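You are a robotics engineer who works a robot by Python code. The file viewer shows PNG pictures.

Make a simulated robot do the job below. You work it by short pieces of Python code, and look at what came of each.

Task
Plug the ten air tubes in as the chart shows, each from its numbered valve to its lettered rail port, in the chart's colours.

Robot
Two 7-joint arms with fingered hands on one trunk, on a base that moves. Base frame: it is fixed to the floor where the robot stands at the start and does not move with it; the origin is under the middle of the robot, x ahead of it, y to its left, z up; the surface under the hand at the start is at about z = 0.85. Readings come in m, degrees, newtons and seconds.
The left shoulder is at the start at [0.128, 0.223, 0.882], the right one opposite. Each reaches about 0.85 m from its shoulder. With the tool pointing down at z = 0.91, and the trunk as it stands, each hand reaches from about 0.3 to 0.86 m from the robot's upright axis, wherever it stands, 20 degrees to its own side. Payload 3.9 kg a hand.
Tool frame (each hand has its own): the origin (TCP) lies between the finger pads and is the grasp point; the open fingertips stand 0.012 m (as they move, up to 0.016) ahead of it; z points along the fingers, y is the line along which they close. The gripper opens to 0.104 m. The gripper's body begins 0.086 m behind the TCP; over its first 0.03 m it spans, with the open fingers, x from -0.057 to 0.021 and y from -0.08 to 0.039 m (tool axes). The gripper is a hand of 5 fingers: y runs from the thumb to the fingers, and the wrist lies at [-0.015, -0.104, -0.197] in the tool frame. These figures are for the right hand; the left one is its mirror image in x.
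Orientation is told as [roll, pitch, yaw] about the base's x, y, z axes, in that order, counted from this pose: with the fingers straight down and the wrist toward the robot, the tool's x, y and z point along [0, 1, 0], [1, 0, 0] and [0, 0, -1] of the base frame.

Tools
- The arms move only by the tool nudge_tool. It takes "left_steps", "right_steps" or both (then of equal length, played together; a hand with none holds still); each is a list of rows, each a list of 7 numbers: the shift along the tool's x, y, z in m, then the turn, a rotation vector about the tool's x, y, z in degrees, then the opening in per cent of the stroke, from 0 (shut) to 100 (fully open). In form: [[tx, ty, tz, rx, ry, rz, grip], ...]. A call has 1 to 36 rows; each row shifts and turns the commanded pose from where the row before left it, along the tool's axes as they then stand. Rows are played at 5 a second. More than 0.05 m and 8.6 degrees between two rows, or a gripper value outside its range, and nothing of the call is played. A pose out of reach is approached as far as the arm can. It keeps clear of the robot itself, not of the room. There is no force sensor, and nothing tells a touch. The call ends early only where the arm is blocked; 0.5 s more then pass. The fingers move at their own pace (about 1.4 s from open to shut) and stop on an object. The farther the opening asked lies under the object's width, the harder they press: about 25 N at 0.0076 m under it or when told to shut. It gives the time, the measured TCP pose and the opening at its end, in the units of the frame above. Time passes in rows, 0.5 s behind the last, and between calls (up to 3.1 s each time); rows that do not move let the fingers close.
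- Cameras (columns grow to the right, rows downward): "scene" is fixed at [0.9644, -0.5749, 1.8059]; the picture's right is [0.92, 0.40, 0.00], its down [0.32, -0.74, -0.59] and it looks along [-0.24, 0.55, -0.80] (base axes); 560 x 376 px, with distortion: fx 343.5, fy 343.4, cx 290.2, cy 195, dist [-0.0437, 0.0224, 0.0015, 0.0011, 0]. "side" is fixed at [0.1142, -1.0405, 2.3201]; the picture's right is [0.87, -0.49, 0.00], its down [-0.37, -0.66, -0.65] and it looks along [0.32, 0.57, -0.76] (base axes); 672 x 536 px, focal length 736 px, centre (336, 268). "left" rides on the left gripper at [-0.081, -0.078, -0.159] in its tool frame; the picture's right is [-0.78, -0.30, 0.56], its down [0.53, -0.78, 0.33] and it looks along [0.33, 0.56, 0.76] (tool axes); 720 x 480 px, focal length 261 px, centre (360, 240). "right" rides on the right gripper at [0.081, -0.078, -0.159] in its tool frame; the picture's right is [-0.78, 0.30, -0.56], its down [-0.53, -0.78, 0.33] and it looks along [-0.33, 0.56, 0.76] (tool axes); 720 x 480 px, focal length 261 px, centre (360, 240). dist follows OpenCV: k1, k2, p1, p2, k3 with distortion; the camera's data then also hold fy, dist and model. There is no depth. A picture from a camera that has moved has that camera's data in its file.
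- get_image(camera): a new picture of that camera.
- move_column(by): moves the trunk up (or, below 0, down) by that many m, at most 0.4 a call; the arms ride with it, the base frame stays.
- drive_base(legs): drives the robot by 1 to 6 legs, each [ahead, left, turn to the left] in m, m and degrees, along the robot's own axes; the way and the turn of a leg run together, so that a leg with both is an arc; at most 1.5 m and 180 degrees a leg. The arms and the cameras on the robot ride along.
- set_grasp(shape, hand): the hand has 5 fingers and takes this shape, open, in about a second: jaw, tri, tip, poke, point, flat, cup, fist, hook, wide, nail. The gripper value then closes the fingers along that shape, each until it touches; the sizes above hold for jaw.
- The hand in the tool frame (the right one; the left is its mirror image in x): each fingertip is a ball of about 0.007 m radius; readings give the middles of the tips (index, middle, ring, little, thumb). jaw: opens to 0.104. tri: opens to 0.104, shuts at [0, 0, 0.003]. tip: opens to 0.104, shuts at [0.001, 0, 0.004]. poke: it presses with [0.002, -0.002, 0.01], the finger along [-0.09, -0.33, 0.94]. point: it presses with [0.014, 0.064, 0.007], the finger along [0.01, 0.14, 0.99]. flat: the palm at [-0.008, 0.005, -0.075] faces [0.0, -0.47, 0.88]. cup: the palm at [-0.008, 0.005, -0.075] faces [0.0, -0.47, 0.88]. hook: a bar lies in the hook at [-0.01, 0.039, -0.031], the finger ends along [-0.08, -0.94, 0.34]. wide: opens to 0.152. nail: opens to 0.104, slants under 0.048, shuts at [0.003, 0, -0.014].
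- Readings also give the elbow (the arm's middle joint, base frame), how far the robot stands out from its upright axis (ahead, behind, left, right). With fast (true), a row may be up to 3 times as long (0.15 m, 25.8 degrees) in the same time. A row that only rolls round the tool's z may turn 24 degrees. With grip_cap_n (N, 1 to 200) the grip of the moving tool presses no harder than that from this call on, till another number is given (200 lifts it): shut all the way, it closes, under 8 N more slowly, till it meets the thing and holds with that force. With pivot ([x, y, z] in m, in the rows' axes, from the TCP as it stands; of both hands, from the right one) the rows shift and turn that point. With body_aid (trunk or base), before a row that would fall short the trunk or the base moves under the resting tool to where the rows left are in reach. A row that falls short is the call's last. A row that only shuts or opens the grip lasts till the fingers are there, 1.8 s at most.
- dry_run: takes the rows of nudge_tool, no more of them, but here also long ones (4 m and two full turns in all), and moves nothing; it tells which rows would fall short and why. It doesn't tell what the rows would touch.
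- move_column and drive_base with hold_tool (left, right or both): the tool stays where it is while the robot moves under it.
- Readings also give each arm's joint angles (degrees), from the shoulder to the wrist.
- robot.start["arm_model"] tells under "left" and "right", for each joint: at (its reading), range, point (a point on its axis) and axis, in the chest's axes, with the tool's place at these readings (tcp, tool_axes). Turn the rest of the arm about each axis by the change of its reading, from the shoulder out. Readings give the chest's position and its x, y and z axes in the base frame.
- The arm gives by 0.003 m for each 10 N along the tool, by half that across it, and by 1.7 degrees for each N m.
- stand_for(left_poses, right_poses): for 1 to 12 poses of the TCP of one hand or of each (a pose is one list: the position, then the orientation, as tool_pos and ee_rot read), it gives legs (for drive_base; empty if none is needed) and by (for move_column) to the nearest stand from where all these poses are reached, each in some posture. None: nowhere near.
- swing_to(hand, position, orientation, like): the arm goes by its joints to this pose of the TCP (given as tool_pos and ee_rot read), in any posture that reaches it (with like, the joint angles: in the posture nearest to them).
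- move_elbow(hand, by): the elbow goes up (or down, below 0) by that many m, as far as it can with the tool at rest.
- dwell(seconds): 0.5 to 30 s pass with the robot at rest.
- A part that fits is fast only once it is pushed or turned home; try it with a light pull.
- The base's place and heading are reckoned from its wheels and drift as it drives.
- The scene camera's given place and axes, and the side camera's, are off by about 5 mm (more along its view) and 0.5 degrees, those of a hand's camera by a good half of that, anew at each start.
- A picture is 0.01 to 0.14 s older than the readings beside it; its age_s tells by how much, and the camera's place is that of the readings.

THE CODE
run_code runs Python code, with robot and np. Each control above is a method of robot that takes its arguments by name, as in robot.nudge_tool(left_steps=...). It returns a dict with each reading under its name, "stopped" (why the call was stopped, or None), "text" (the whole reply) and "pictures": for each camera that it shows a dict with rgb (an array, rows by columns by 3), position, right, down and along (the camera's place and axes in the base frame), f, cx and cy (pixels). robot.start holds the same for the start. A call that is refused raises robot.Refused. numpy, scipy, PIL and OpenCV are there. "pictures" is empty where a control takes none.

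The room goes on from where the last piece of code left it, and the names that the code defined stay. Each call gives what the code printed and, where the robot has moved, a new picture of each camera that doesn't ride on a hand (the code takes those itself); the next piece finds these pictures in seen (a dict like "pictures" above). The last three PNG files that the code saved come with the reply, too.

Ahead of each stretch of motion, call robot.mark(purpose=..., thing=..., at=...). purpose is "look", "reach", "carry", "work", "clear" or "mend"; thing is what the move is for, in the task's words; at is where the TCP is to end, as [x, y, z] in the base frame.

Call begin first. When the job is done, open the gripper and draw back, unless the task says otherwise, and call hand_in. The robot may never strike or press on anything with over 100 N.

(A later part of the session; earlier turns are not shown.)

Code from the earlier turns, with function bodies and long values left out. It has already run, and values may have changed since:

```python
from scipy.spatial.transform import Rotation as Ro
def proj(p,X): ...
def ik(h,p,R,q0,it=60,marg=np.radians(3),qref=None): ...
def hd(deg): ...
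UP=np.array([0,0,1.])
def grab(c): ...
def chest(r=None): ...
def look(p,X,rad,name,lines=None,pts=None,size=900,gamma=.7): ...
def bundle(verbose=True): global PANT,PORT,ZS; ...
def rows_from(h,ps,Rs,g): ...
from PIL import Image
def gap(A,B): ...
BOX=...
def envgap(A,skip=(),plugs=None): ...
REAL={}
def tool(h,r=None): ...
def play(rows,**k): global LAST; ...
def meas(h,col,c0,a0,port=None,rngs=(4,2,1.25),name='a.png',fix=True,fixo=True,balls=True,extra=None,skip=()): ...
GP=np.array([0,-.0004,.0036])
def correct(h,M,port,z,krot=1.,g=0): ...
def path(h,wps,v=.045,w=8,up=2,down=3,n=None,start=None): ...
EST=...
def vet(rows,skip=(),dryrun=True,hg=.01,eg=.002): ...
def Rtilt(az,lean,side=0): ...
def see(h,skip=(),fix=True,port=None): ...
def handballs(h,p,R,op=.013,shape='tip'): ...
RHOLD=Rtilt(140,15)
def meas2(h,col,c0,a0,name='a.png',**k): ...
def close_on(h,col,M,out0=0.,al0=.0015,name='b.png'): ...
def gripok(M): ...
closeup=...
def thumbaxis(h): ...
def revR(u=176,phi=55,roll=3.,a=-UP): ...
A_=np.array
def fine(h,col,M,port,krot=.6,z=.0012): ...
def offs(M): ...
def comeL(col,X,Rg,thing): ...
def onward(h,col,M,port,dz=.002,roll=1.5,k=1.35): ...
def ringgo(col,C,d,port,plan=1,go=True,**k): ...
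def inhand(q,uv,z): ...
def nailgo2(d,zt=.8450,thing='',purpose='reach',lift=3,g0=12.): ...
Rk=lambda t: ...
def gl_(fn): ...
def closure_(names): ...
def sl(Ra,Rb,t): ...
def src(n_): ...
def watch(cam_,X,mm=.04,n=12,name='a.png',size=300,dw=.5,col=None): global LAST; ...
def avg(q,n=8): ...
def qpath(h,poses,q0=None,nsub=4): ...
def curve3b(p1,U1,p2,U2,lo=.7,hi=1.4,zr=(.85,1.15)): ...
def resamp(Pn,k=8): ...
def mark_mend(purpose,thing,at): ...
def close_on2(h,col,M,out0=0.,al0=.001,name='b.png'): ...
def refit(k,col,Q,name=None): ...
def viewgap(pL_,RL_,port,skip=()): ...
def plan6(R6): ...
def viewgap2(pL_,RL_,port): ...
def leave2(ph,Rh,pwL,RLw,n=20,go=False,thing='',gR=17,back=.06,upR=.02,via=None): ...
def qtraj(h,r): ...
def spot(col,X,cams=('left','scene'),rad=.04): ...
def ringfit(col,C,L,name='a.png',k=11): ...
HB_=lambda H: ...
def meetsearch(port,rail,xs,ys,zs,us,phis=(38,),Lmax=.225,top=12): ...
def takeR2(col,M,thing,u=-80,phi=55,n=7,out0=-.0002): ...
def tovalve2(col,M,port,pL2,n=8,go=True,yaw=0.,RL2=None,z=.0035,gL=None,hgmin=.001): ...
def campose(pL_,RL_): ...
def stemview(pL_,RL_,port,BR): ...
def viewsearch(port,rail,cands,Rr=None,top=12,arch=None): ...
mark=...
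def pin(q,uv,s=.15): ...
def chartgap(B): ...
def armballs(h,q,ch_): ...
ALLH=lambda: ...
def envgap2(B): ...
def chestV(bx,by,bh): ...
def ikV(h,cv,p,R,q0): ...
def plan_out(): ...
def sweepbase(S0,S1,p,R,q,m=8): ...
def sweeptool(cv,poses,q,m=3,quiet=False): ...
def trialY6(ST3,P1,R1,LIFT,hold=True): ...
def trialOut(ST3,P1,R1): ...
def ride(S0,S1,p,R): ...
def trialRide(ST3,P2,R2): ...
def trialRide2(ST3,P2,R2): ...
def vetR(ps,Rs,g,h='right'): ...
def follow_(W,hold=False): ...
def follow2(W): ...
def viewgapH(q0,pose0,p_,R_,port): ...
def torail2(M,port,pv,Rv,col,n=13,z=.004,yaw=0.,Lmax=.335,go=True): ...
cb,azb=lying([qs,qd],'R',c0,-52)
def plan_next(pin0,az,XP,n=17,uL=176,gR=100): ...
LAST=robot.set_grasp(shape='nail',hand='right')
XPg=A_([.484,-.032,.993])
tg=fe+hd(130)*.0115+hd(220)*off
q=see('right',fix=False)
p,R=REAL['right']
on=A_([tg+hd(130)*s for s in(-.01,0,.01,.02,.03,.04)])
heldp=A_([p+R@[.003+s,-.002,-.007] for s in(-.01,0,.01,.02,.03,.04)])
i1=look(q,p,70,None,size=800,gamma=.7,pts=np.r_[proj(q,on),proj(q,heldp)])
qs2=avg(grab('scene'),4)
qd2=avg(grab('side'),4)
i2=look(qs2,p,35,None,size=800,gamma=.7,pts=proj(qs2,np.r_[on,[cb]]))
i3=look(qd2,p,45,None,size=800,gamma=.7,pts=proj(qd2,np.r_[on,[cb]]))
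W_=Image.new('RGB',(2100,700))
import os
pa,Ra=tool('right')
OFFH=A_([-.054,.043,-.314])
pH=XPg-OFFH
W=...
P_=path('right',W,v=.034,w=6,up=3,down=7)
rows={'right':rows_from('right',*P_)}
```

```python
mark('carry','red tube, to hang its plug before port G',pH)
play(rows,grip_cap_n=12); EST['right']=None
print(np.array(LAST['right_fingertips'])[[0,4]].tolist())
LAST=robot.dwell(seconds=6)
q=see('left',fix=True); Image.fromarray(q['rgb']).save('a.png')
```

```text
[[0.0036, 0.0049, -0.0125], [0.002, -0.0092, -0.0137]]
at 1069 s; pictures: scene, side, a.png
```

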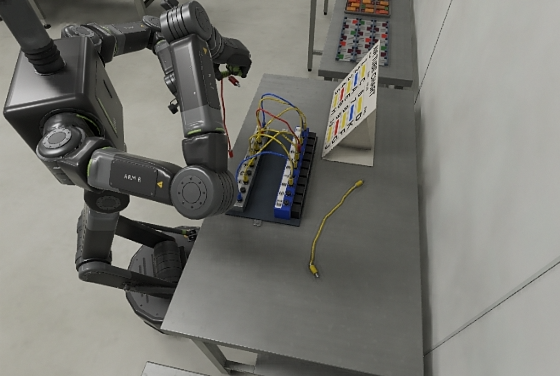

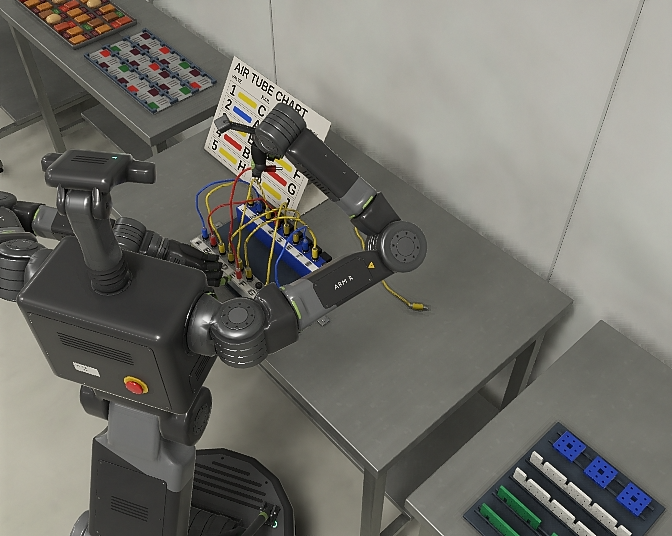

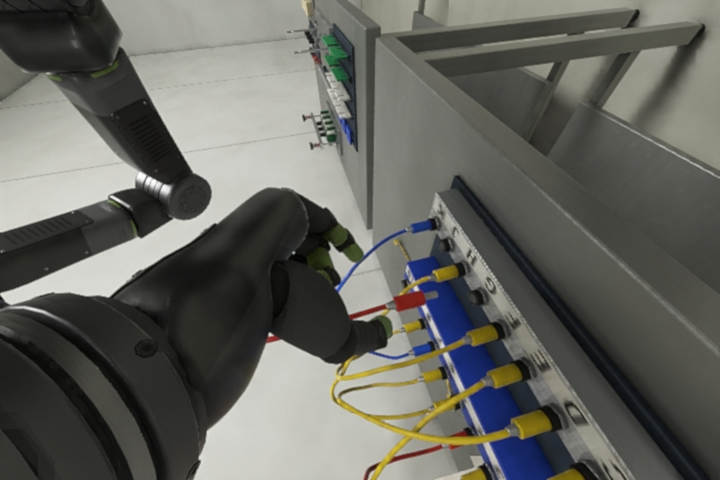

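```python
Xs=[]
for i in range(6):
    X,r_=spot('R',XPg if not Xs else Xs[-1],rad=.035); Xs.append(X); print(X.round(4),np.abs(r_).max().round(1))
    LAST=robot.dwell(seconds=.7 if i%2 else 1.3)
print(np.mean(Xs,0).round(4),(np.ptp(Xs,axis=0)*1e3).round(1))
```

```text
[ 0.4775 -0.0274  0.9867] 1.0
[ 0.4791 -0.0254  0.9868] 0.1
[ 0.4833 -0.0271  0.9849] 1.1
[ 0.4792 -0.0258  0.9861] 0.2
[ 0.48   -0.0238  0.9866] 0.3
[ 0.4821 -0.0255  0.9859] 0.6
[ 0.4802 -0.0258  0.9862] [5.8 3.6 1.9]
at 1082 s; pictures: scene, side
```

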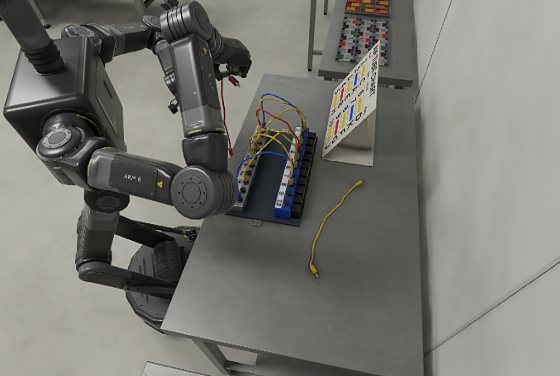

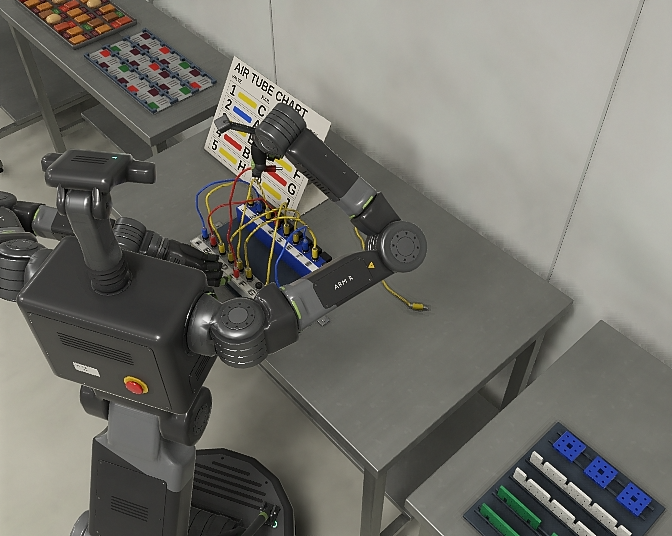

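```python
src('meas2')
X=np.mean(Xs,0)
M=meas2('left','R',X,-UP); print(M['c'].round(4),M['a'].round(3))
```

```text
None
fit [ 0.4832 -0.0259  0.9856] [-0.075  0.022 -0.997] [[78, 43, 0], [26, 0, 5]] [[-0.33, 0.18, None], [0.17, None, 0.38]]
left in hand: c [-7.8 -3.8 59.1] a [-0.859 -0.061  0.509] phi 59.3 | outward 43.8 along 35.2
cams [(7, [-1.1, -2.3, -0.5]), (9, [-1.0, -0.6, 3.0])] open 0.046
fit [ 0.484  -0.0265  0.9854] [-0.063  0.047 -0.997] [[79, 43, 0], [26, 0, 5]] [[-0.43, 0.25, None], [-0.05, None, 0.03]]
moved [ 0.8 -0.6 -0.1]
left in hand: c [-7.6 -3.5 59.5] a [-0.855 -0.074  0.513] phi 59.0 | outward 44.0 along 35.4
[ 0.4836 -0.0262  0.9855] [-0.069  0.035 -0.997]
at 1082 s; pictures: scene, side, a.png
```

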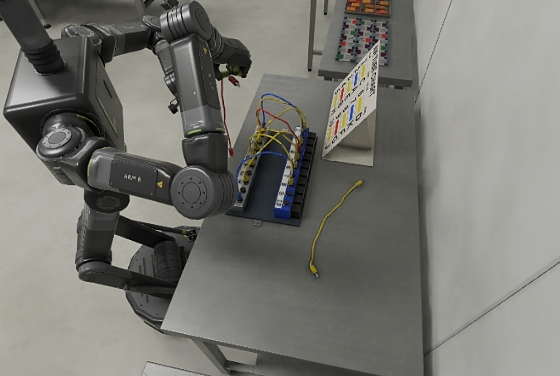

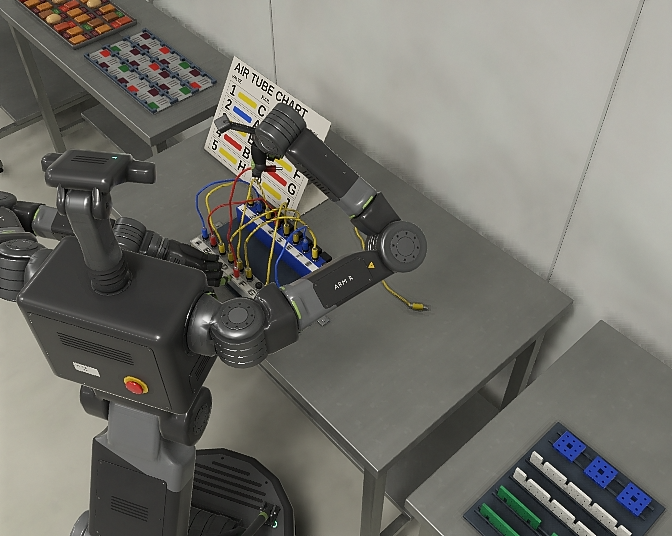

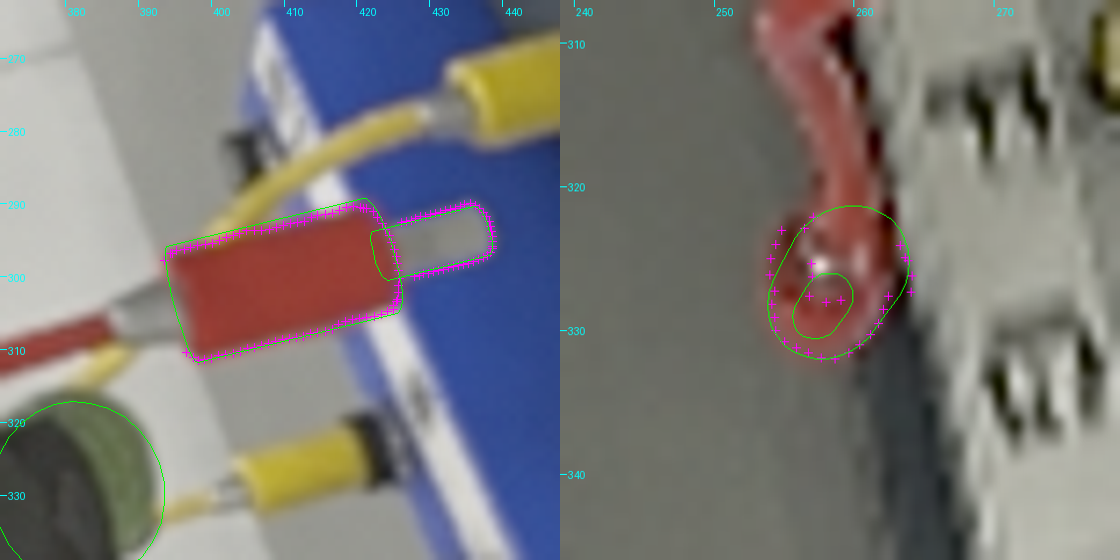

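```python
def railcheck(port,us,phis=(55,),roll=3.):
    q0=np.radians(LAST['left_joint angles']); ch_=chest()
    for phi in phis:
      for u in us:
        R_=revR(u,phi=phi,roll=roll); o=[]
        for dz,rl in((.0275,0),(.008,4)):
            R2=Ro.from_rotvec(hd(u)*np.radians(rl)).as_matrix()@R_ if False else R_
            p=PORT[port]+UP*dz-R2@GP; B=handballs('left',p,R2,.013); Bo=handballs('left',p+UP*.005,R2,.020)
            o+=[round(float(envgap(B,(port,))),4),round(float(envgap(Bo,(port,))),4),round(float(gap(B,ALLH())),4)]
        q,e=ik('left',ch_[1].T@(p-ch_[0]),ch_[1].T@R2,q0,marg=np.radians(1)); print(phi,u,o,np.degrees(q).round().astype(int).tolist())
railcheck('G',(165,170,175,180,185,190))
```

```text
55 165 [0.0053, 0.004, 0.0081, 0.0005, 0.0007, 0.011] [89, 20, -139, 97, 68, 24, -56]
55 170 [0.0063, 0.0048, 0.0104, 0.0005, 0.0026, 0.013] [79, 28, -124, 100, 66, 10, -61]
55 175 [0.0051, 0.0059, 0.0088, 0.0005, 0.0022, 0.014] [64, 33, -104, 103, 53, -4, -58]
55 180 [0.0031, 0.0042, 0.0066, 0.0005, -0.0004, 0.0123] [53, 34, -92, 106, 40, -13, -50]
55 185 [0.0012, 0.0027, 0.0045, -0.0, -0.0028, 0.0099] [46, 34, -85, 108, 28, -19, -42]
55 190 [-0.0004, 0.0017, 0.0026, -0.0019, -0.0051, 0.0071] [39, 32, -79, 109, 20, -25, -37]
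at 1082 s; pictures: none, as the robot has not moved
```

```python
X=(np.mean(Xs,0)+M['c'])/2; a=M['a']
M=comeL('R',X,revR(176,a=a),'red tube, hanging plug')
print(offs(M))
```

```text
8 rows; hands gap 0.216 at 0 env {'left': (0.064, 5)}
  left margin 9.0 joint 4 jump 3.0 min|q6| 23.0 err 0.0001 end [64, 44, -94, 123, 53, -23, -52] row max 0.015 1.2
fit [ 0.4842 -0.0277  0.9852] [-0.053  0.052 -0.997] [[67, 54, 0], [10, 0, 1]] [[-0.03, 0.2, None], [0.24, None, -0.32]]
left in hand: c [ 1.7 -0.7  4.5] a [-0.811 -0.074  0.58 ] phi 54.4 | outward 1.7 along -0.9
cams [(8, [-1.0, -3.2, 0.7]), (11, [-0.3, -0.7, 2.4])] open 0.0175
fit [ 0.4849 -0.0273  0.9851] [-0.029  0.04  -0.999] [[59, 42, 0], [16, 0, 0]] [[-0.02, 0.19, None], [-0.18, None, None]]
moved [ 0.6  0.3 -0.2]
left in hand: c [ 1.8 -0.9  4.7] a [-0.804 -0.07   0.59 ] phi 53.7 | outward 2.0 along -0.8
tip [-0.2 19.   4.8] 6.89 [29, 15]
tip [ -3.4 -19.6  -2.9] 7.9 [16, 20]
plug outward of index, thumb [1.2 9.3] along [-0.3 -1. ] y -1.9
(np.float64(0.0020135359891671678), np.float64(-0.0007726661554467278), np.float64(-0.0008629706582841864))
at 1087 s; pictures: scene, side, a.png
```

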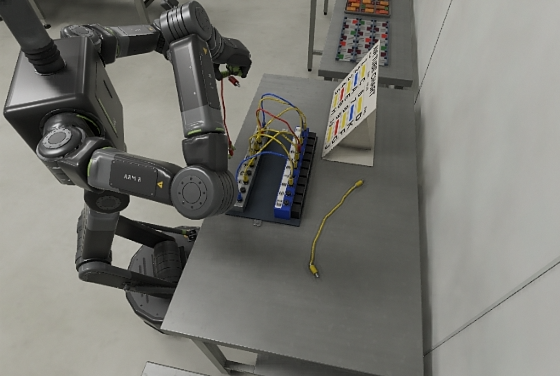

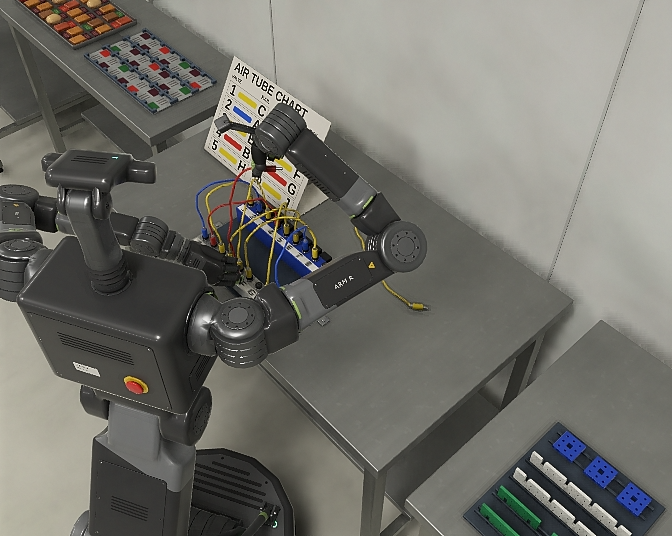

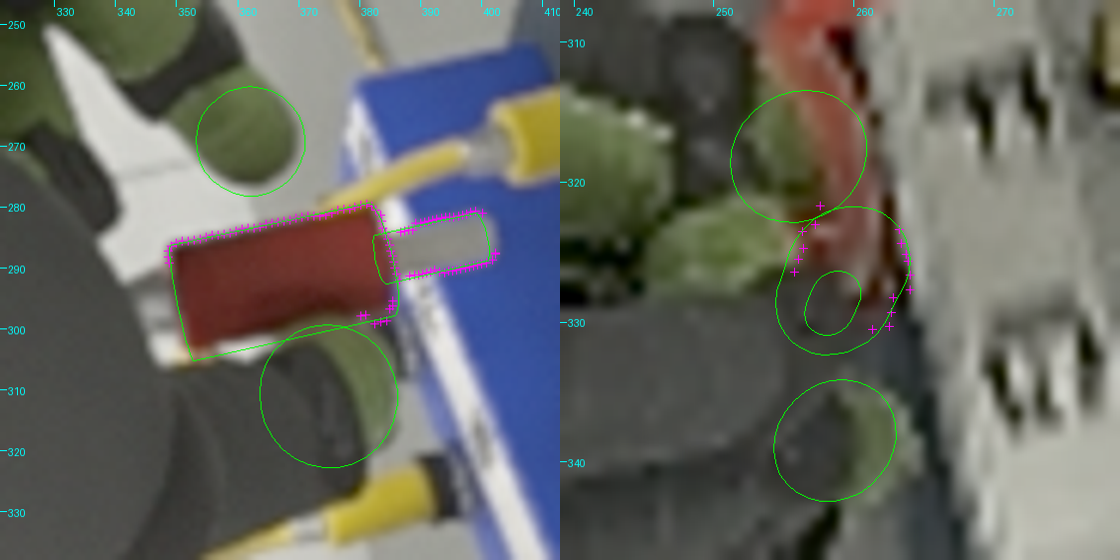

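```python
Ms=[]
for i in range(3):
    LAST=robot.dwell(seconds=(1.5,.5,.8)[i]); Ms.append(meas('left','R',M['c'],M['a'],name='a.png'))
print([m['c'].round(4).tolist() for m in Ms])
print(spot('R',M['c'],rad=.02))
```

```text
fit [ 0.4838 -0.0275  0.9851] [-0.085  0.068 -0.994] [[61, 48, 0], [13, 0, 0]] [[-0.07, 0.15, None], [-0.1, None, None]]
left in hand: c [ 1.2 -0.8  4.2] a [-0.83  -0.088  0.551] phi 56.4 | outward 1.1 along -0.6
cams [(8, [-0.9, -3.1, 0.7]), (10, [-0.9, -0.6, 2.8])] open 0.0175
fit [ 0.4838 -0.0269  0.9851] [-0.097  0.077 -0.992] [[60, 52, 0], [12, 0, 0]] [[-0.01, 0.1, None], [-0.07, None, None]]
left in hand: c [ 1.1 -1.3  4.2] a [-0.836 -0.096  0.54 ] phi 57.1 | outward 1.1 along -0.6
cams [(8, [-1.1, -3.1, 0.7]), (10, [-0.9, -0.7, 2.8])] open 0.0175
fit [ 0.4837 -0.0278  0.9849] [-0.118  0.084 -0.989] [[61, 52, 0], [11, 0, 0]] [[-0.07, 0.13, None], [-0.28, None, None]]
left in hand: c [ 1.  -0.4  4.3] a [-0.847 -0.102  0.522] phi 58.3 | outward 1.1 along -0.5
cams [(8, [-0.9, -3.1, 0.8]), (10, [-1.0, -0.7, 2.8])] open 0.0175
[[0.4838, -0.0275, 0.9851], [0.4838, -0.0269, 0.9851], [0.4837, -0.0278, 0.9849]]
(array([ 0.4822, -0.0274,  0.9855]), array([-0.0269,  0.1009, -0.2959,  0.3735]))
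at 1090 s; pictures: scene, side, a.png
```

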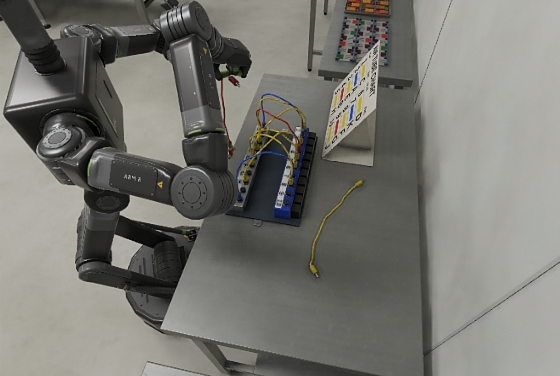

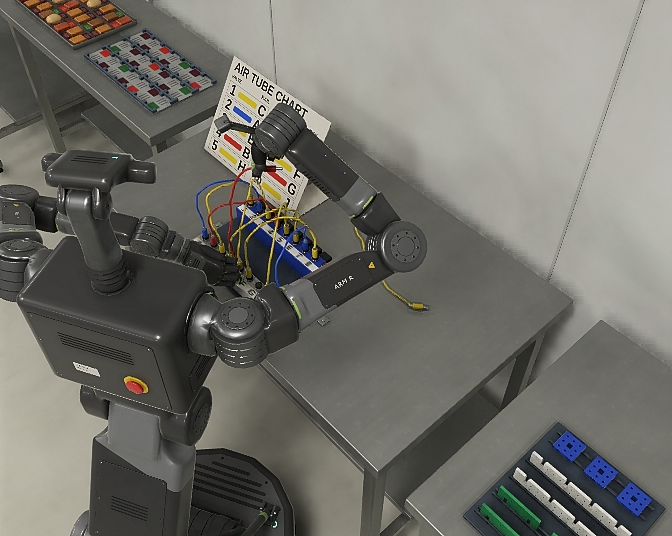

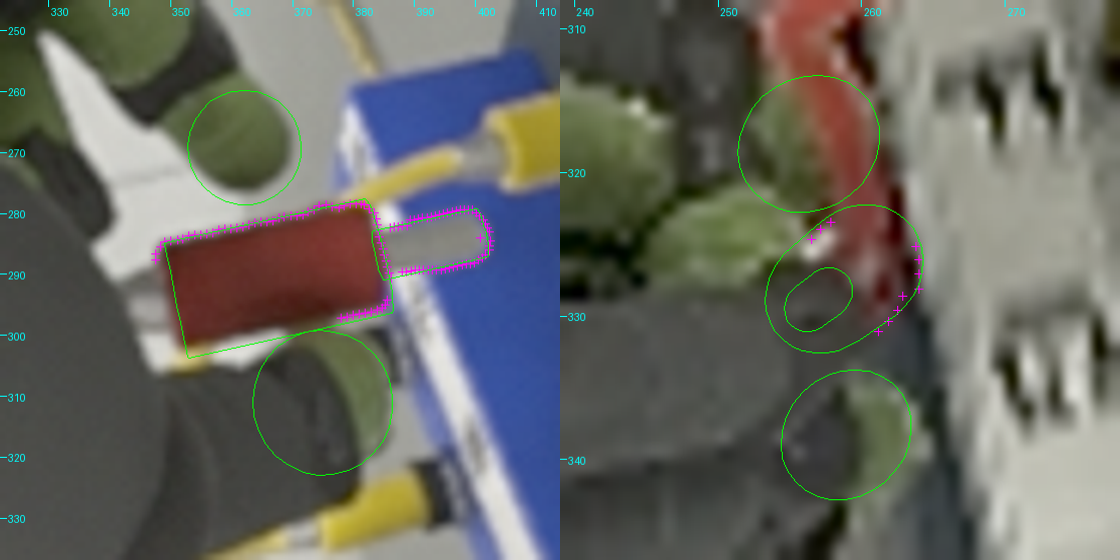

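```python
M=Ms[0]; M['c']=np.mean([m['c'] for m in Ms],0); M['a']=A_([-.07,.05,-.996])
M=close_on('left','R',M,out0=-.0003,al0=.001); print(gripok(M),np.array(LAST['left_fingertips'])[[0,4]].tolist())
```

```text
shift [1.6 0.7 1.4]
fit [ 0.4843 -0.0293  0.985 ] [-0.033  0.043 -0.999] [[41, 40, 0], [7, 0, 0]] [[-0.04, 0.23, None], [0.01, None, None]]
left in hand: c [-0.5  1.9  3.6] a [-0.799 -0.067  0.598] phi 53.2 | outward -0.3 along 0.3
cams [(8, [-0.7, -2.3, 0.8]), (10, [-0.3, -0.8, 2.5])] open 0.008
plug moved [ 0.6 -1.8  0. ]
True [[-0.0005, 0.0093, 0.0036], [-0.0003, -0.0112, 0.0032]]
at 1092 s; pictures: scene, side, b.png
```

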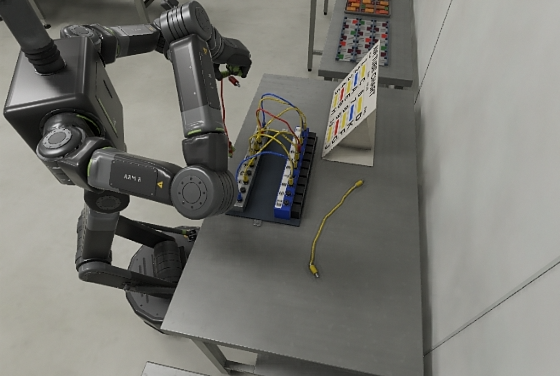

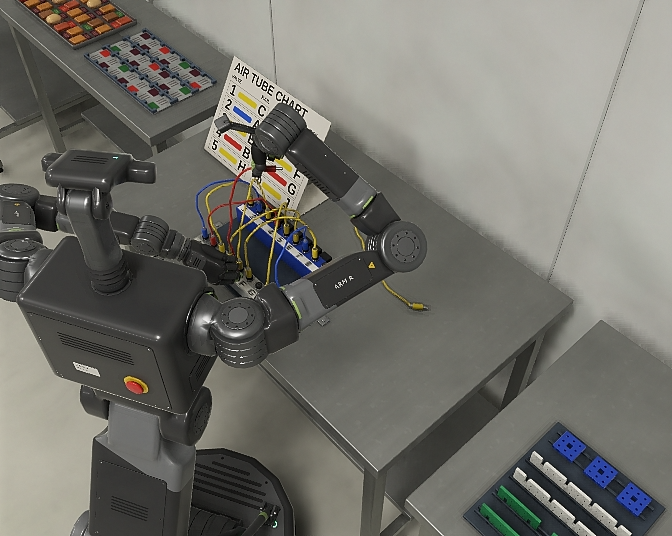

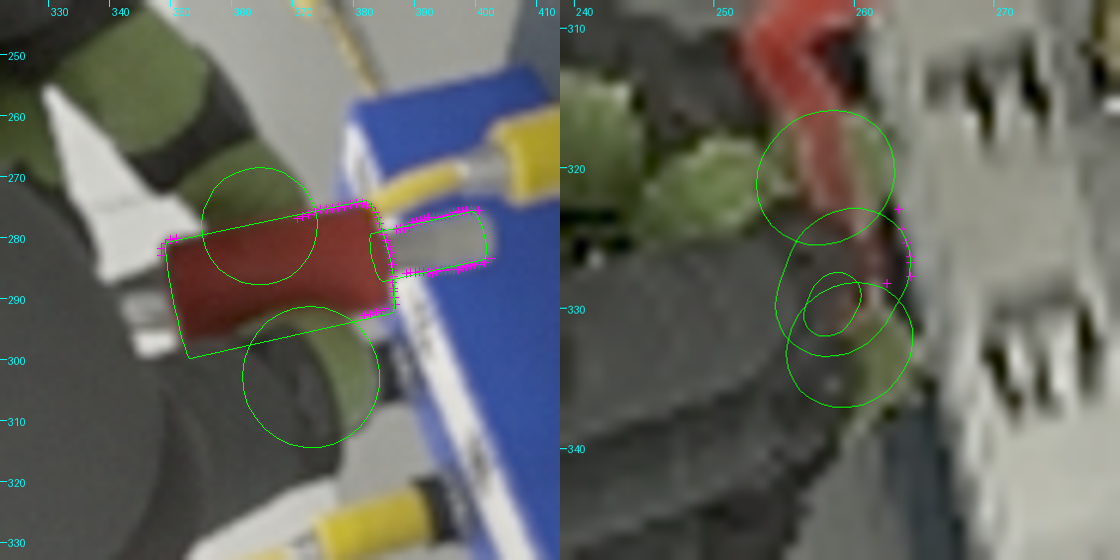

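```python
qR=see('right',fix=False); poseR=REAL['right']; src('stemview'); src('campose')
peL,ReL,_=correct('left',M,'G',.004,krot=1.); BL=handballs('left',peL,ReL,.013)
def camR(p,R): return p+R@poseR[1].T@(qR['position']-poseR[0])
def occl(c,port,B):
    o=[]
    for dz in(.002,.012,.03):
        d=PORT[port]+UP*dz-c; ln=np.linalg.norm(d); d=d/ln; b=B[:,:3]-c; t=b@d; m_=(t>0.02)&(t<ln)
        o.append(round(float((np.sqrt(np.maximum((b*b).sum(1)-t*t,0))-B[:,3])[m_].min())*1e3,1) if m_.any() else 99)
    return o
out=[]; ch_=chest(); q0=np.radians(LAST['right_joint angles'])
for az,tl in((145,22),(145,15),(150,30),(135,22),(155,22),(140,30)):
  Rv=Rtilt(az,tl)
  for x in(.68,.695,.71):
    for y in(-.12,-.10,-.08):
      for z in(1.16,1.175,1.19):
        pv=A_([x,y,z]); sp=np.linalg.norm(pv+UP*.01-PORT['G']-UP*.032)
        if sp>.322 or sp<.29: continue
        vg,uv=viewgapH(qR,poseR,pv,Rv,'G'); v=min(list(vg.values())+[15]); c=camR(pv,Rv)
        out.append((v,az,tl,pv.round(3).tolist(),round(sp,3),occl(c,'G',BL),occl(c,'G',handballs('right',pv,Rv,.004)),uv.tolist(),c.round(2).tolist()))
out.sort(key=lambda o:-o[0])
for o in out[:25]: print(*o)
```

```text
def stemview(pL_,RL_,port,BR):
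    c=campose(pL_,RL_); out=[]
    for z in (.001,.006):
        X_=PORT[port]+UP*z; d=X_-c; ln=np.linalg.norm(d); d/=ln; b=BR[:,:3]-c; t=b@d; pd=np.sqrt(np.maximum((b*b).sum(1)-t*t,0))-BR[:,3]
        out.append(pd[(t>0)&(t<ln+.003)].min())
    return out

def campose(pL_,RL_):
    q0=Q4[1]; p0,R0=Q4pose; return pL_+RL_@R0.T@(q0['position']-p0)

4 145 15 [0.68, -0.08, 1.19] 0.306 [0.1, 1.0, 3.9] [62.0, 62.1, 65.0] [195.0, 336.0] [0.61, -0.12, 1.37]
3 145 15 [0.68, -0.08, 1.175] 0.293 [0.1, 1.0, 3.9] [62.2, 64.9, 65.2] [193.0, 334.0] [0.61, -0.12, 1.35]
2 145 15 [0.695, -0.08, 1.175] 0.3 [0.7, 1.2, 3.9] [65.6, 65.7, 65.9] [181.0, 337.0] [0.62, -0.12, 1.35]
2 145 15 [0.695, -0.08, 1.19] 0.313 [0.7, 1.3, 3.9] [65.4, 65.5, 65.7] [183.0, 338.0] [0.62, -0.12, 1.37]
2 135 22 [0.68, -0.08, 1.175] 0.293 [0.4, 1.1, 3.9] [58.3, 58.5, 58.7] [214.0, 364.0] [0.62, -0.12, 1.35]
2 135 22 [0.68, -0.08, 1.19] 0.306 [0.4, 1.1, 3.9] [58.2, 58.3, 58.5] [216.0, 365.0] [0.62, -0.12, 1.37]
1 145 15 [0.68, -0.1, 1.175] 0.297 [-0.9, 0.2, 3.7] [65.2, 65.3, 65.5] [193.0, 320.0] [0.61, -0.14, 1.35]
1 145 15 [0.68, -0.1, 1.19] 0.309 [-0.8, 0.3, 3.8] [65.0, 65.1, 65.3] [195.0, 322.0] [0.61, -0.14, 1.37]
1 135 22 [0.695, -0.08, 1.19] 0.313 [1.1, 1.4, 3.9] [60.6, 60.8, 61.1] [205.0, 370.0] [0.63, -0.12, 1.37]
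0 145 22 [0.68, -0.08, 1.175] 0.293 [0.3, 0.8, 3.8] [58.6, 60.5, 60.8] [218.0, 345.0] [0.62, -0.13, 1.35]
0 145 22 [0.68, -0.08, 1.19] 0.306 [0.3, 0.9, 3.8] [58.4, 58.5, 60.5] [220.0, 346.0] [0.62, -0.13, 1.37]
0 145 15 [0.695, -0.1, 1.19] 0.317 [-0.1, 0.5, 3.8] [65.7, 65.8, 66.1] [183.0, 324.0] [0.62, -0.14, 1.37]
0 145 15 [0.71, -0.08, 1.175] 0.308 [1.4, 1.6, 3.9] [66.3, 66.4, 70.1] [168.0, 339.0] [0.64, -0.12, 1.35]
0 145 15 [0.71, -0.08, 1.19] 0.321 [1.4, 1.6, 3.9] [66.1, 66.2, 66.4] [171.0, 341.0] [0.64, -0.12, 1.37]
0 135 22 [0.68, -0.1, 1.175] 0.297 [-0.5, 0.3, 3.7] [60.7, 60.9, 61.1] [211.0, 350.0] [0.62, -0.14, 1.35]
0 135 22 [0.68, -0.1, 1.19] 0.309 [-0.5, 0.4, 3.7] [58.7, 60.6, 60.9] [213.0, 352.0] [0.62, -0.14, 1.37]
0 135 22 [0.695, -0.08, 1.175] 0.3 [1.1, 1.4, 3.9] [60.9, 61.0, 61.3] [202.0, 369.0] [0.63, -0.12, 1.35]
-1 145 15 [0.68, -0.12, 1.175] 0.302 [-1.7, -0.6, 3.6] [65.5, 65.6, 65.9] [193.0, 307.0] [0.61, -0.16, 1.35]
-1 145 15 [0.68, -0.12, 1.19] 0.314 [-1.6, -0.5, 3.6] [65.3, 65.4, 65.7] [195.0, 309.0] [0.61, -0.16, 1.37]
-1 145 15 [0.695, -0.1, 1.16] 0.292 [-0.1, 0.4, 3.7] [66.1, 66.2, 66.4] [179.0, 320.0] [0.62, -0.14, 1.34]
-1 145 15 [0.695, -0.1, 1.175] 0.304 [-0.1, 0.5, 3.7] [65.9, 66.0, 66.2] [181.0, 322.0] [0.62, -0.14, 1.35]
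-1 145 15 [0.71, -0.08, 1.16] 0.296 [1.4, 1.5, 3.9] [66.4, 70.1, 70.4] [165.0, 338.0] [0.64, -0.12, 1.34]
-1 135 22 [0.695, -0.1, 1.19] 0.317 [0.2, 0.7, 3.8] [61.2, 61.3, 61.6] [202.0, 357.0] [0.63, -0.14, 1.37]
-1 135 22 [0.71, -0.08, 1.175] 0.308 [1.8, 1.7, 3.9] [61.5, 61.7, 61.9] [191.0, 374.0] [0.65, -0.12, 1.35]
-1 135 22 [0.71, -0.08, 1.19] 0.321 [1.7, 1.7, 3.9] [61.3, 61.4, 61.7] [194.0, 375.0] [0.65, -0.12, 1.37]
at 1092 s; pictures: none, as the robot has not moved
```

```python
out=[]
for az,tl in((145,22),(145,15),(145,8),(135,15),(135,22),(125,15),(155,10)):
  Rv=Rtilt(az,tl)
  for x in(.665,.68,.695,.71):
    for y in(-.08,-.065,-.05,-.035):
      for z in(1.165,1.18,1.195):
        pv=A_([x,y,z]); sp=np.linalg.norm(pv+UP*.01-PORT['G']-UP*.032)
        if sp>.318 or sp<.292: continue
        vg,uv=viewgapH(qR,poseR,pv,Rv,'G'); v=min(list(vg.values())+[15]); c=camR(pv,Rv)
        out.append((v,az,tl,pv.round(3).tolist(),round(sp,3),vg,occl(c,'G',BL),uv.tolist(),c.round(2).tolist()))
out.sort(key=lambda o:-o[0])
for o in out[:30]: print(*o)
```

```text
15 145 8 [0.665, -0.035, 1.195] 0.3 {} [2.5, 3.0, 4.1] [183.0, 355.0] [0.57, -0.06, 1.36]
15 145 8 [0.68, -0.035, 1.18] 0.293 {} [2.8, 3.1, 4.1] [168.0, 358.0] [0.59, -0.06, 1.35]
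15 125 15 [0.665, -0.05, 1.195] 0.3 {} [2.7, 3.1, 4.1] [211.0, 387.0] [0.58, -0.06, 1.37]
15 125 15 [0.665, -0.035, 1.195] 0.3 {} [3.6, 3.7, 4.2] [216.0, 397.0] [0.58, -0.05, 1.37]
15 125 15 [0.68, -0.035, 1.18] 0.293 {} [3.9, 3.8, 4.2] [203.0, 406.0] [0.6, -0.05, 1.36]
15 125 15 [0.68, -0.035, 1.195] 0.306 {} [3.9, 3.8, 4.2] [204.0, 405.0] [0.6, -0.05, 1.37]
15 125 15 [0.695, -0.035, 1.18] 0.301 {} [4.2, 4.0, 4.2] [190.0, 414.0] [0.61, -0.05, 1.36]
15 125 15 [0.695, -0.035, 1.195] 0.314 {} [4.2, 4.0, 4.2] [192.0, 413.0] [0.61, -0.05, 1.37]
15 125 15 [0.71, -0.035, 1.165] 0.297 {} [4.7, 4.2, 4.2] [174.0, 424.0] [0.63, -0.05, 1.34]
14 145 8 [0.68, -0.035, 1.195] 0.306 {'5': 14} [2.8, 3.1, 4.1] [170.0, 358.0] [0.59, -0.06, 1.36]
14 135 15 [0.665, -0.035, 1.195] 0.3 {'5': 14} [2.8, 3.2, 4.1] [211.0, 382.0] [0.59, -0.06, 1.37]
14 125 15 [0.68, -0.05, 1.18] 0.294 {'5': 14} [3.0, 3.2, 4.1] [198.0, 395.0] [0.6, -0.06, 1.36]
14 125 15 [0.68, -0.05, 1.195] 0.307 {'5': 14} [3.0, 3.2, 4.1] [200.0, 395.0] [0.6, -0.06, 1.37]
14 125 15 [0.71, -0.035, 1.18] 0.309 {'5': 14} [4.6, 4.2, 4.2] [177.0, 423.0] [0.63, -0.05, 1.36]
13 145 8 [0.665, -0.05, 1.195] 0.3 {'5': 13} [1.6, 2.4, 4.1] [183.0, 344.0] [0.57, -0.08, 1.36]
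13 145 8 [0.695, -0.035, 1.18] 0.301 {'5': 13} [3.1, 3.3, 4.1] [154.0, 361.0] [0.6, -0.06, 1.35]
13 145 8 [0.695, -0.035, 1.195] 0.314 {'5': 13} [3.1, 3.3, 4.1] [156.0, 361.0] [0.6, -0.06, 1.36]
13 135 15 [0.68, -0.035, 1.18] 0.293 {'5': 13} [3.1, 3.3, 4.1] [197.0, 387.0] [0.6, -0.06, 1.36]
13 135 15 [0.68, -0.035, 1.195] 0.306 {'5': 13} [3.1, 3.3, 4.1] [199.0, 387.0] [0.6, -0.06, 1.37]
13 125 15 [0.695, -0.05, 1.18] 0.301 {'5': 13} [3.4, 3.4, 4.1] [185.0, 403.0] [0.61, -0.06, 1.36]
13 125 15 [0.695, -0.05, 1.195] 0.314 {'5': 13} [3.4, 3.4, 4.1] [188.0, 403.0] [0.61, -0.06, 1.37]
12 145 8 [0.68, -0.05, 1.18] 0.294 {'5': 12} [1.9, 2.5, 4.1] [168.0, 346.0] [0.59, -0.08, 1.35]
12 145 8 [0.68, -0.05, 1.195] 0.307 {'5': 12} [1.9, 2.5, 4.1] [170.0, 347.0] [0.59, -0.08, 1.36]
12 145 8 [0.71, -0.035, 1.165] 0.297 {'5': 12} [3.6, 3.5, 4.1] [136.0, 364.0] [0.62, -0.06, 1.33]
12 145 8 [0.71, -0.035, 1.18] 0.309 {'5': 12} [3.6, 3.5, 4.1] [139.0, 364.0] [0.62, -0.06, 1.35]
12 135 15 [0.665, -0.05, 1.195] 0.3 {'5': 12} [1.9, 2.5, 4.1] [208.0, 371.0] [0.59, -0.08, 1.37]
12 135 15 [0.695, -0.035, 1.18] 0.301 {'5': 12} [3.5, 3.5, 4.1] [184.0, 393.0] [0.62, -0.06, 1.36]
12 135 15 [0.695, -0.035, 1.195] 0.314 {'5': 12} [3.5, 3.5, 4.1] [186.0, 393.0] [0.62, -0.06, 1.37]
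12 125 15 [0.665, -0.065, 1.195] 0.301 {'5': 12} [1.8, 2.5, 4.1] [206.0, 378.0] [0.58, -0.08, 1.37]
12 125 15 [0.68, -0.065, 1.18] 0.295 {'5': 12} [2.1, 2.6, 4.1] [193.0, 385.0] [0.6, -0.08, 1.36]
at 1092 s; pictures: none, as the robot has not moved
```

```python
pv=A_([.685,-.055,1.183]); Rv=Rtilt(140,15); print(viewgapH(qR,poseR,pv,Rv,'G'))
M0=M; torail2(M0,'G',pv,Rv,'R',go=False)
pe,Re,_=correct('left',M0,'G',.004,krot=1.); print(pe.round(4),np.degrees(np.arctan2(-Re[1,2],-Re[0,2])).round(1),Re.round(2))
for dz in(0,.0195): print(envgap(handballs('left',pe-UP*dz,Re,.013),('G',)).round(4))
```

```text
({'5': 8}, array([190., 364.]))
13 rows; hands gap 0.198 at 7 env {'left': (0.006, 12), 'right': (0.216, 12)}
  left margin 21.0 joint 4 jump 3.0 min|q6| 7.0 err 0.0002 end [66, 35, -103, 106, 59, -7, -59] row max 0.012 0.4
  right margin 19.0 joint 6 jump 3.0 min|q6| 78.0 err 0.0001 end [76, 44, -54, 97, 77, -78, 32] row max 0.026 0.1
  hoses {'left': (0.009, 11, '8'), 'right': (0.11, 9, '5')}
span 0.317 0.283
[ 0.5346 -0.0298  0.9341] 173.1 [[ 0.6  -0.07  0.8 ]
 [ 0.01 -1.   -0.1 ]
 [ 0.8   0.07 -0.6 ]]
0.0059
0.0034
at 1092 s; pictures: scene, side
```

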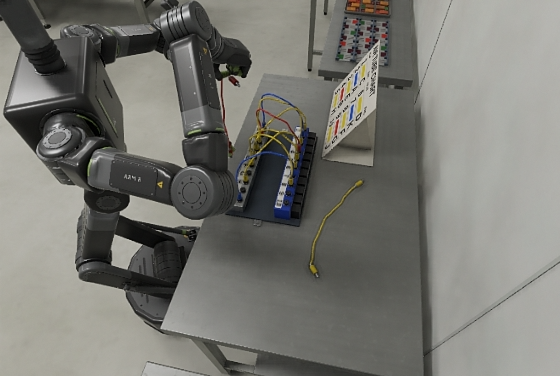

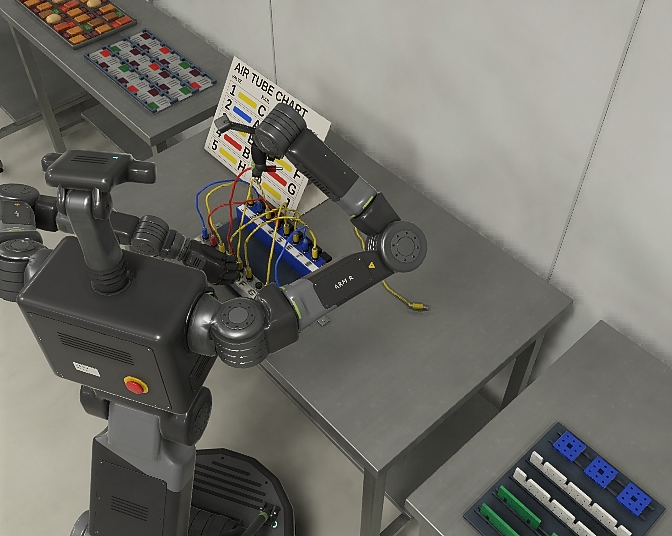

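```python
ch_=chest()
for yaw in(0,2,4,6):
    Y_=Ro.from_rotvec(UP*np.radians(yaw)).as_matrix(); p2=PORT['G']+Y_@(pe-PORT['G']); R2=Y_@Re
    q=np.radians([66,35,-103,106,59,-7,-59]); o=[]
    for dz,rl in((0,0),(.010,1),(.0195,6)):
        R3=Ro.from_rotvec(np.cross(R2[:,1],UP)*0+hd(173+yaw)*np.radians(rl)).as_matrix()@R2
        q,e=ik('left',ch_[1].T@(p2-UP*dz-ch_[0]),ch_[1].T@R3,q,marg=np.radians(1)); o.append((round(float(envgap(handballs('left',p2-UP*dz,R2,.013),('G',))),4),round(float(envgap(handballs('left',p2-UP*dz,R2,.02),('G',))),4),np.degrees(q[4:]).round().astype(int).tolist()))
    print(yaw,o)
src('thumbaxis'); print(thumbaxis('left'))
```

```text
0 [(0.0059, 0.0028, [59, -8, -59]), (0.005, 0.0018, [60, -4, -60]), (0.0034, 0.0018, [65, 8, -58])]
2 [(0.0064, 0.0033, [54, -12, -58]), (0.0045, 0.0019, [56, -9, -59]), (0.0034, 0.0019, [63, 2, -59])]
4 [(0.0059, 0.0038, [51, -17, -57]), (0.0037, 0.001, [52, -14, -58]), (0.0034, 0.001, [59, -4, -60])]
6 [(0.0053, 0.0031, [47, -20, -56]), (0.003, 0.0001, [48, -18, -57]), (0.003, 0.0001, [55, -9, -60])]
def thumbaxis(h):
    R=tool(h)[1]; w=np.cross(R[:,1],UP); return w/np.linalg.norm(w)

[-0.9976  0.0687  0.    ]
at 1092 s; pictures: none, as the robot has not moved
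```

```python
M=torail2(M0,'G',pv,Rv,'R',yaw=3.,go=True); closeup(M,'G')
```

```text
13 rows; hands gap 0.197 at 7 env {'left': (0.006, 12), 'right': (0.216, 12)}
  left margin 21.0 joint 4 jump 2.0 min|q6| 13.0 err 0.0002 end [59, 35, -94, 108, 50, -13, -54] row max 0.012 0.6
  right margin 19.0 joint 6 jump 3.0 min|q6| 78.0 err 0.0001 end [76, 44, -54, 97, 77, -78, 32] row max 0.026 0.1
  hoses {'left': (0.008, 12, '5'), 'right': (0.11, 9, '5')}
span 0.317 0.284
fit [ 0.534  -0.0313  0.9313] [ 0.029 -0.005 -1.   ] [[61, 50, 0], [14, 0, 13]] [[-0.19, 0.1, None], [-0.01, None, 0.14]]
left in hand: c [-1.6  0.7  0.8] a [-0.78  -0.057  0.623] phi 51.4 | outward -3.2 along -0.5
tip - port [-2.3  0.5  3.7] tilt 1.7 cams [(6, [-0.0, -1.1, 0.0]), (9, [-1.1, -1.3, 1.2])] open 0.008
at 1096 s; pictures: scene, side, a.png, b.png
```

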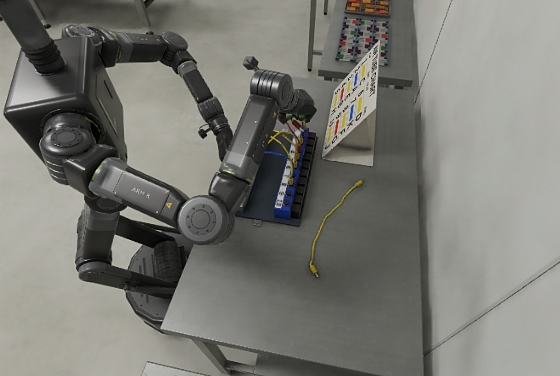

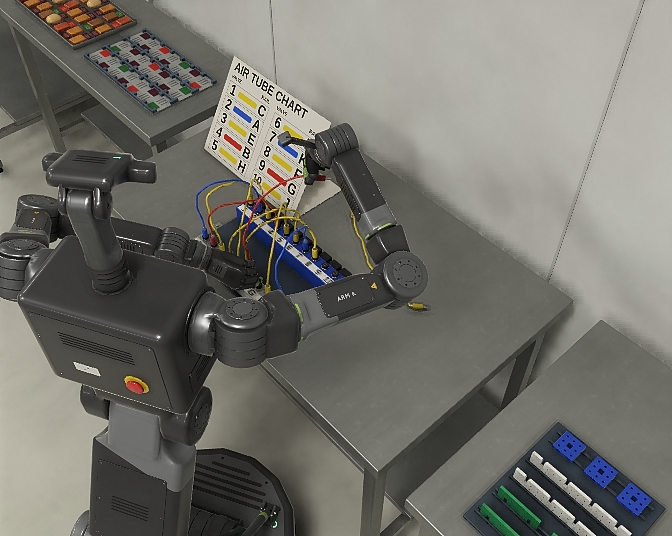

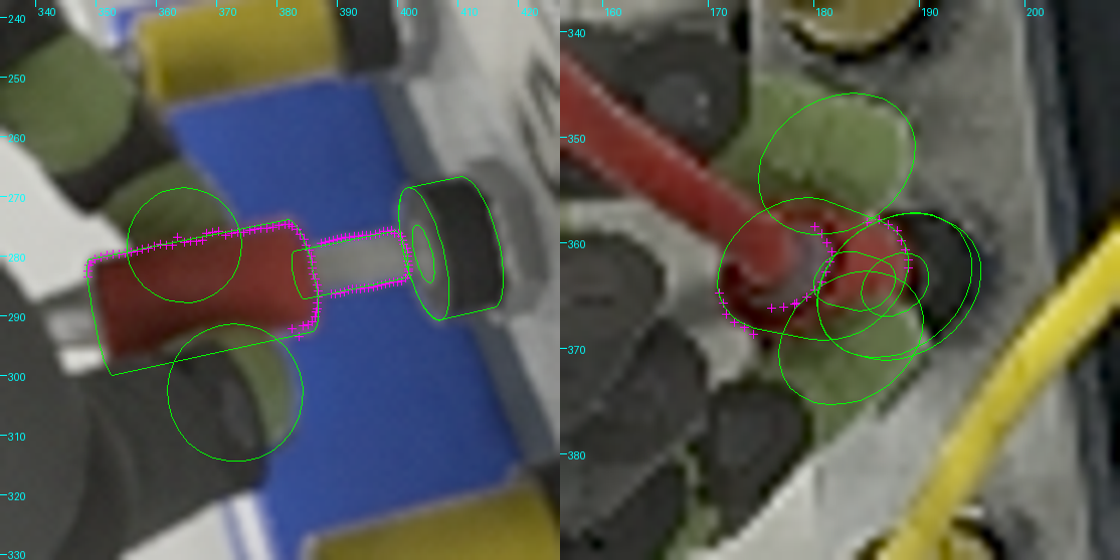

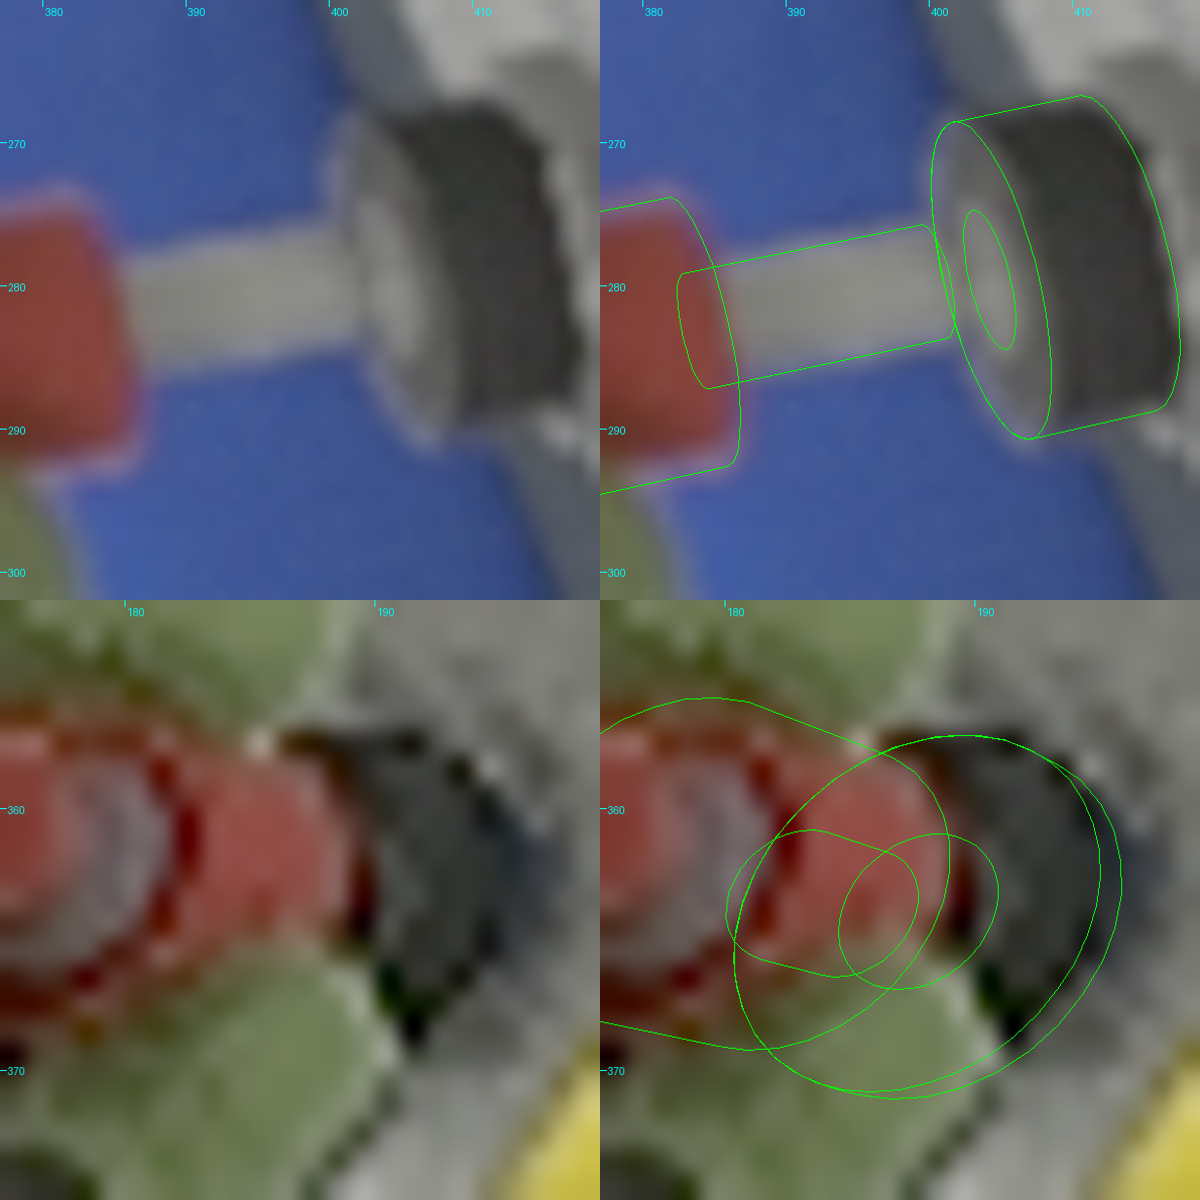

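```python
M=fine('left','R',M,'G'); closeup(M,'G'); print(offs(M), np.array(LAST['left_fingertips'])[[0,4]].tolist(),LAST['left_joint angles'])
```

```text
fit [ 0.537  -0.0312  0.9298] [-0.014  0.02  -1.   ] [[2, 14, 0], [0, 0, 0]] [[-0.0, 0.04, None], [None, None, None]]
left in hand: c [-1.5  0.1 -0.2] a [-0.797 -0.085  0.599] phi 53.1 | outward -4.0 along -1.1
tip - port [-0.4  1.3  2.2] tilt 1.4 cams [(5, [-1.4, -2.0, -0.9]), (10, [-0.9, -1.1, 1.2])] open 0.0038
(np.float64(-0.003950264896545875), np.float64(-0.0010805527588935917), np.float64(0.00014763286203248806)) [[-0.0021, 0.0012, 0.0023], [0.0031, -0.0047, -0.0001]] [60.2, 34.5, -95.9, 107.1, 51.3, -13.2, -53.6]
at 1098 s; pictures: scene, side, a.png, b.png
```

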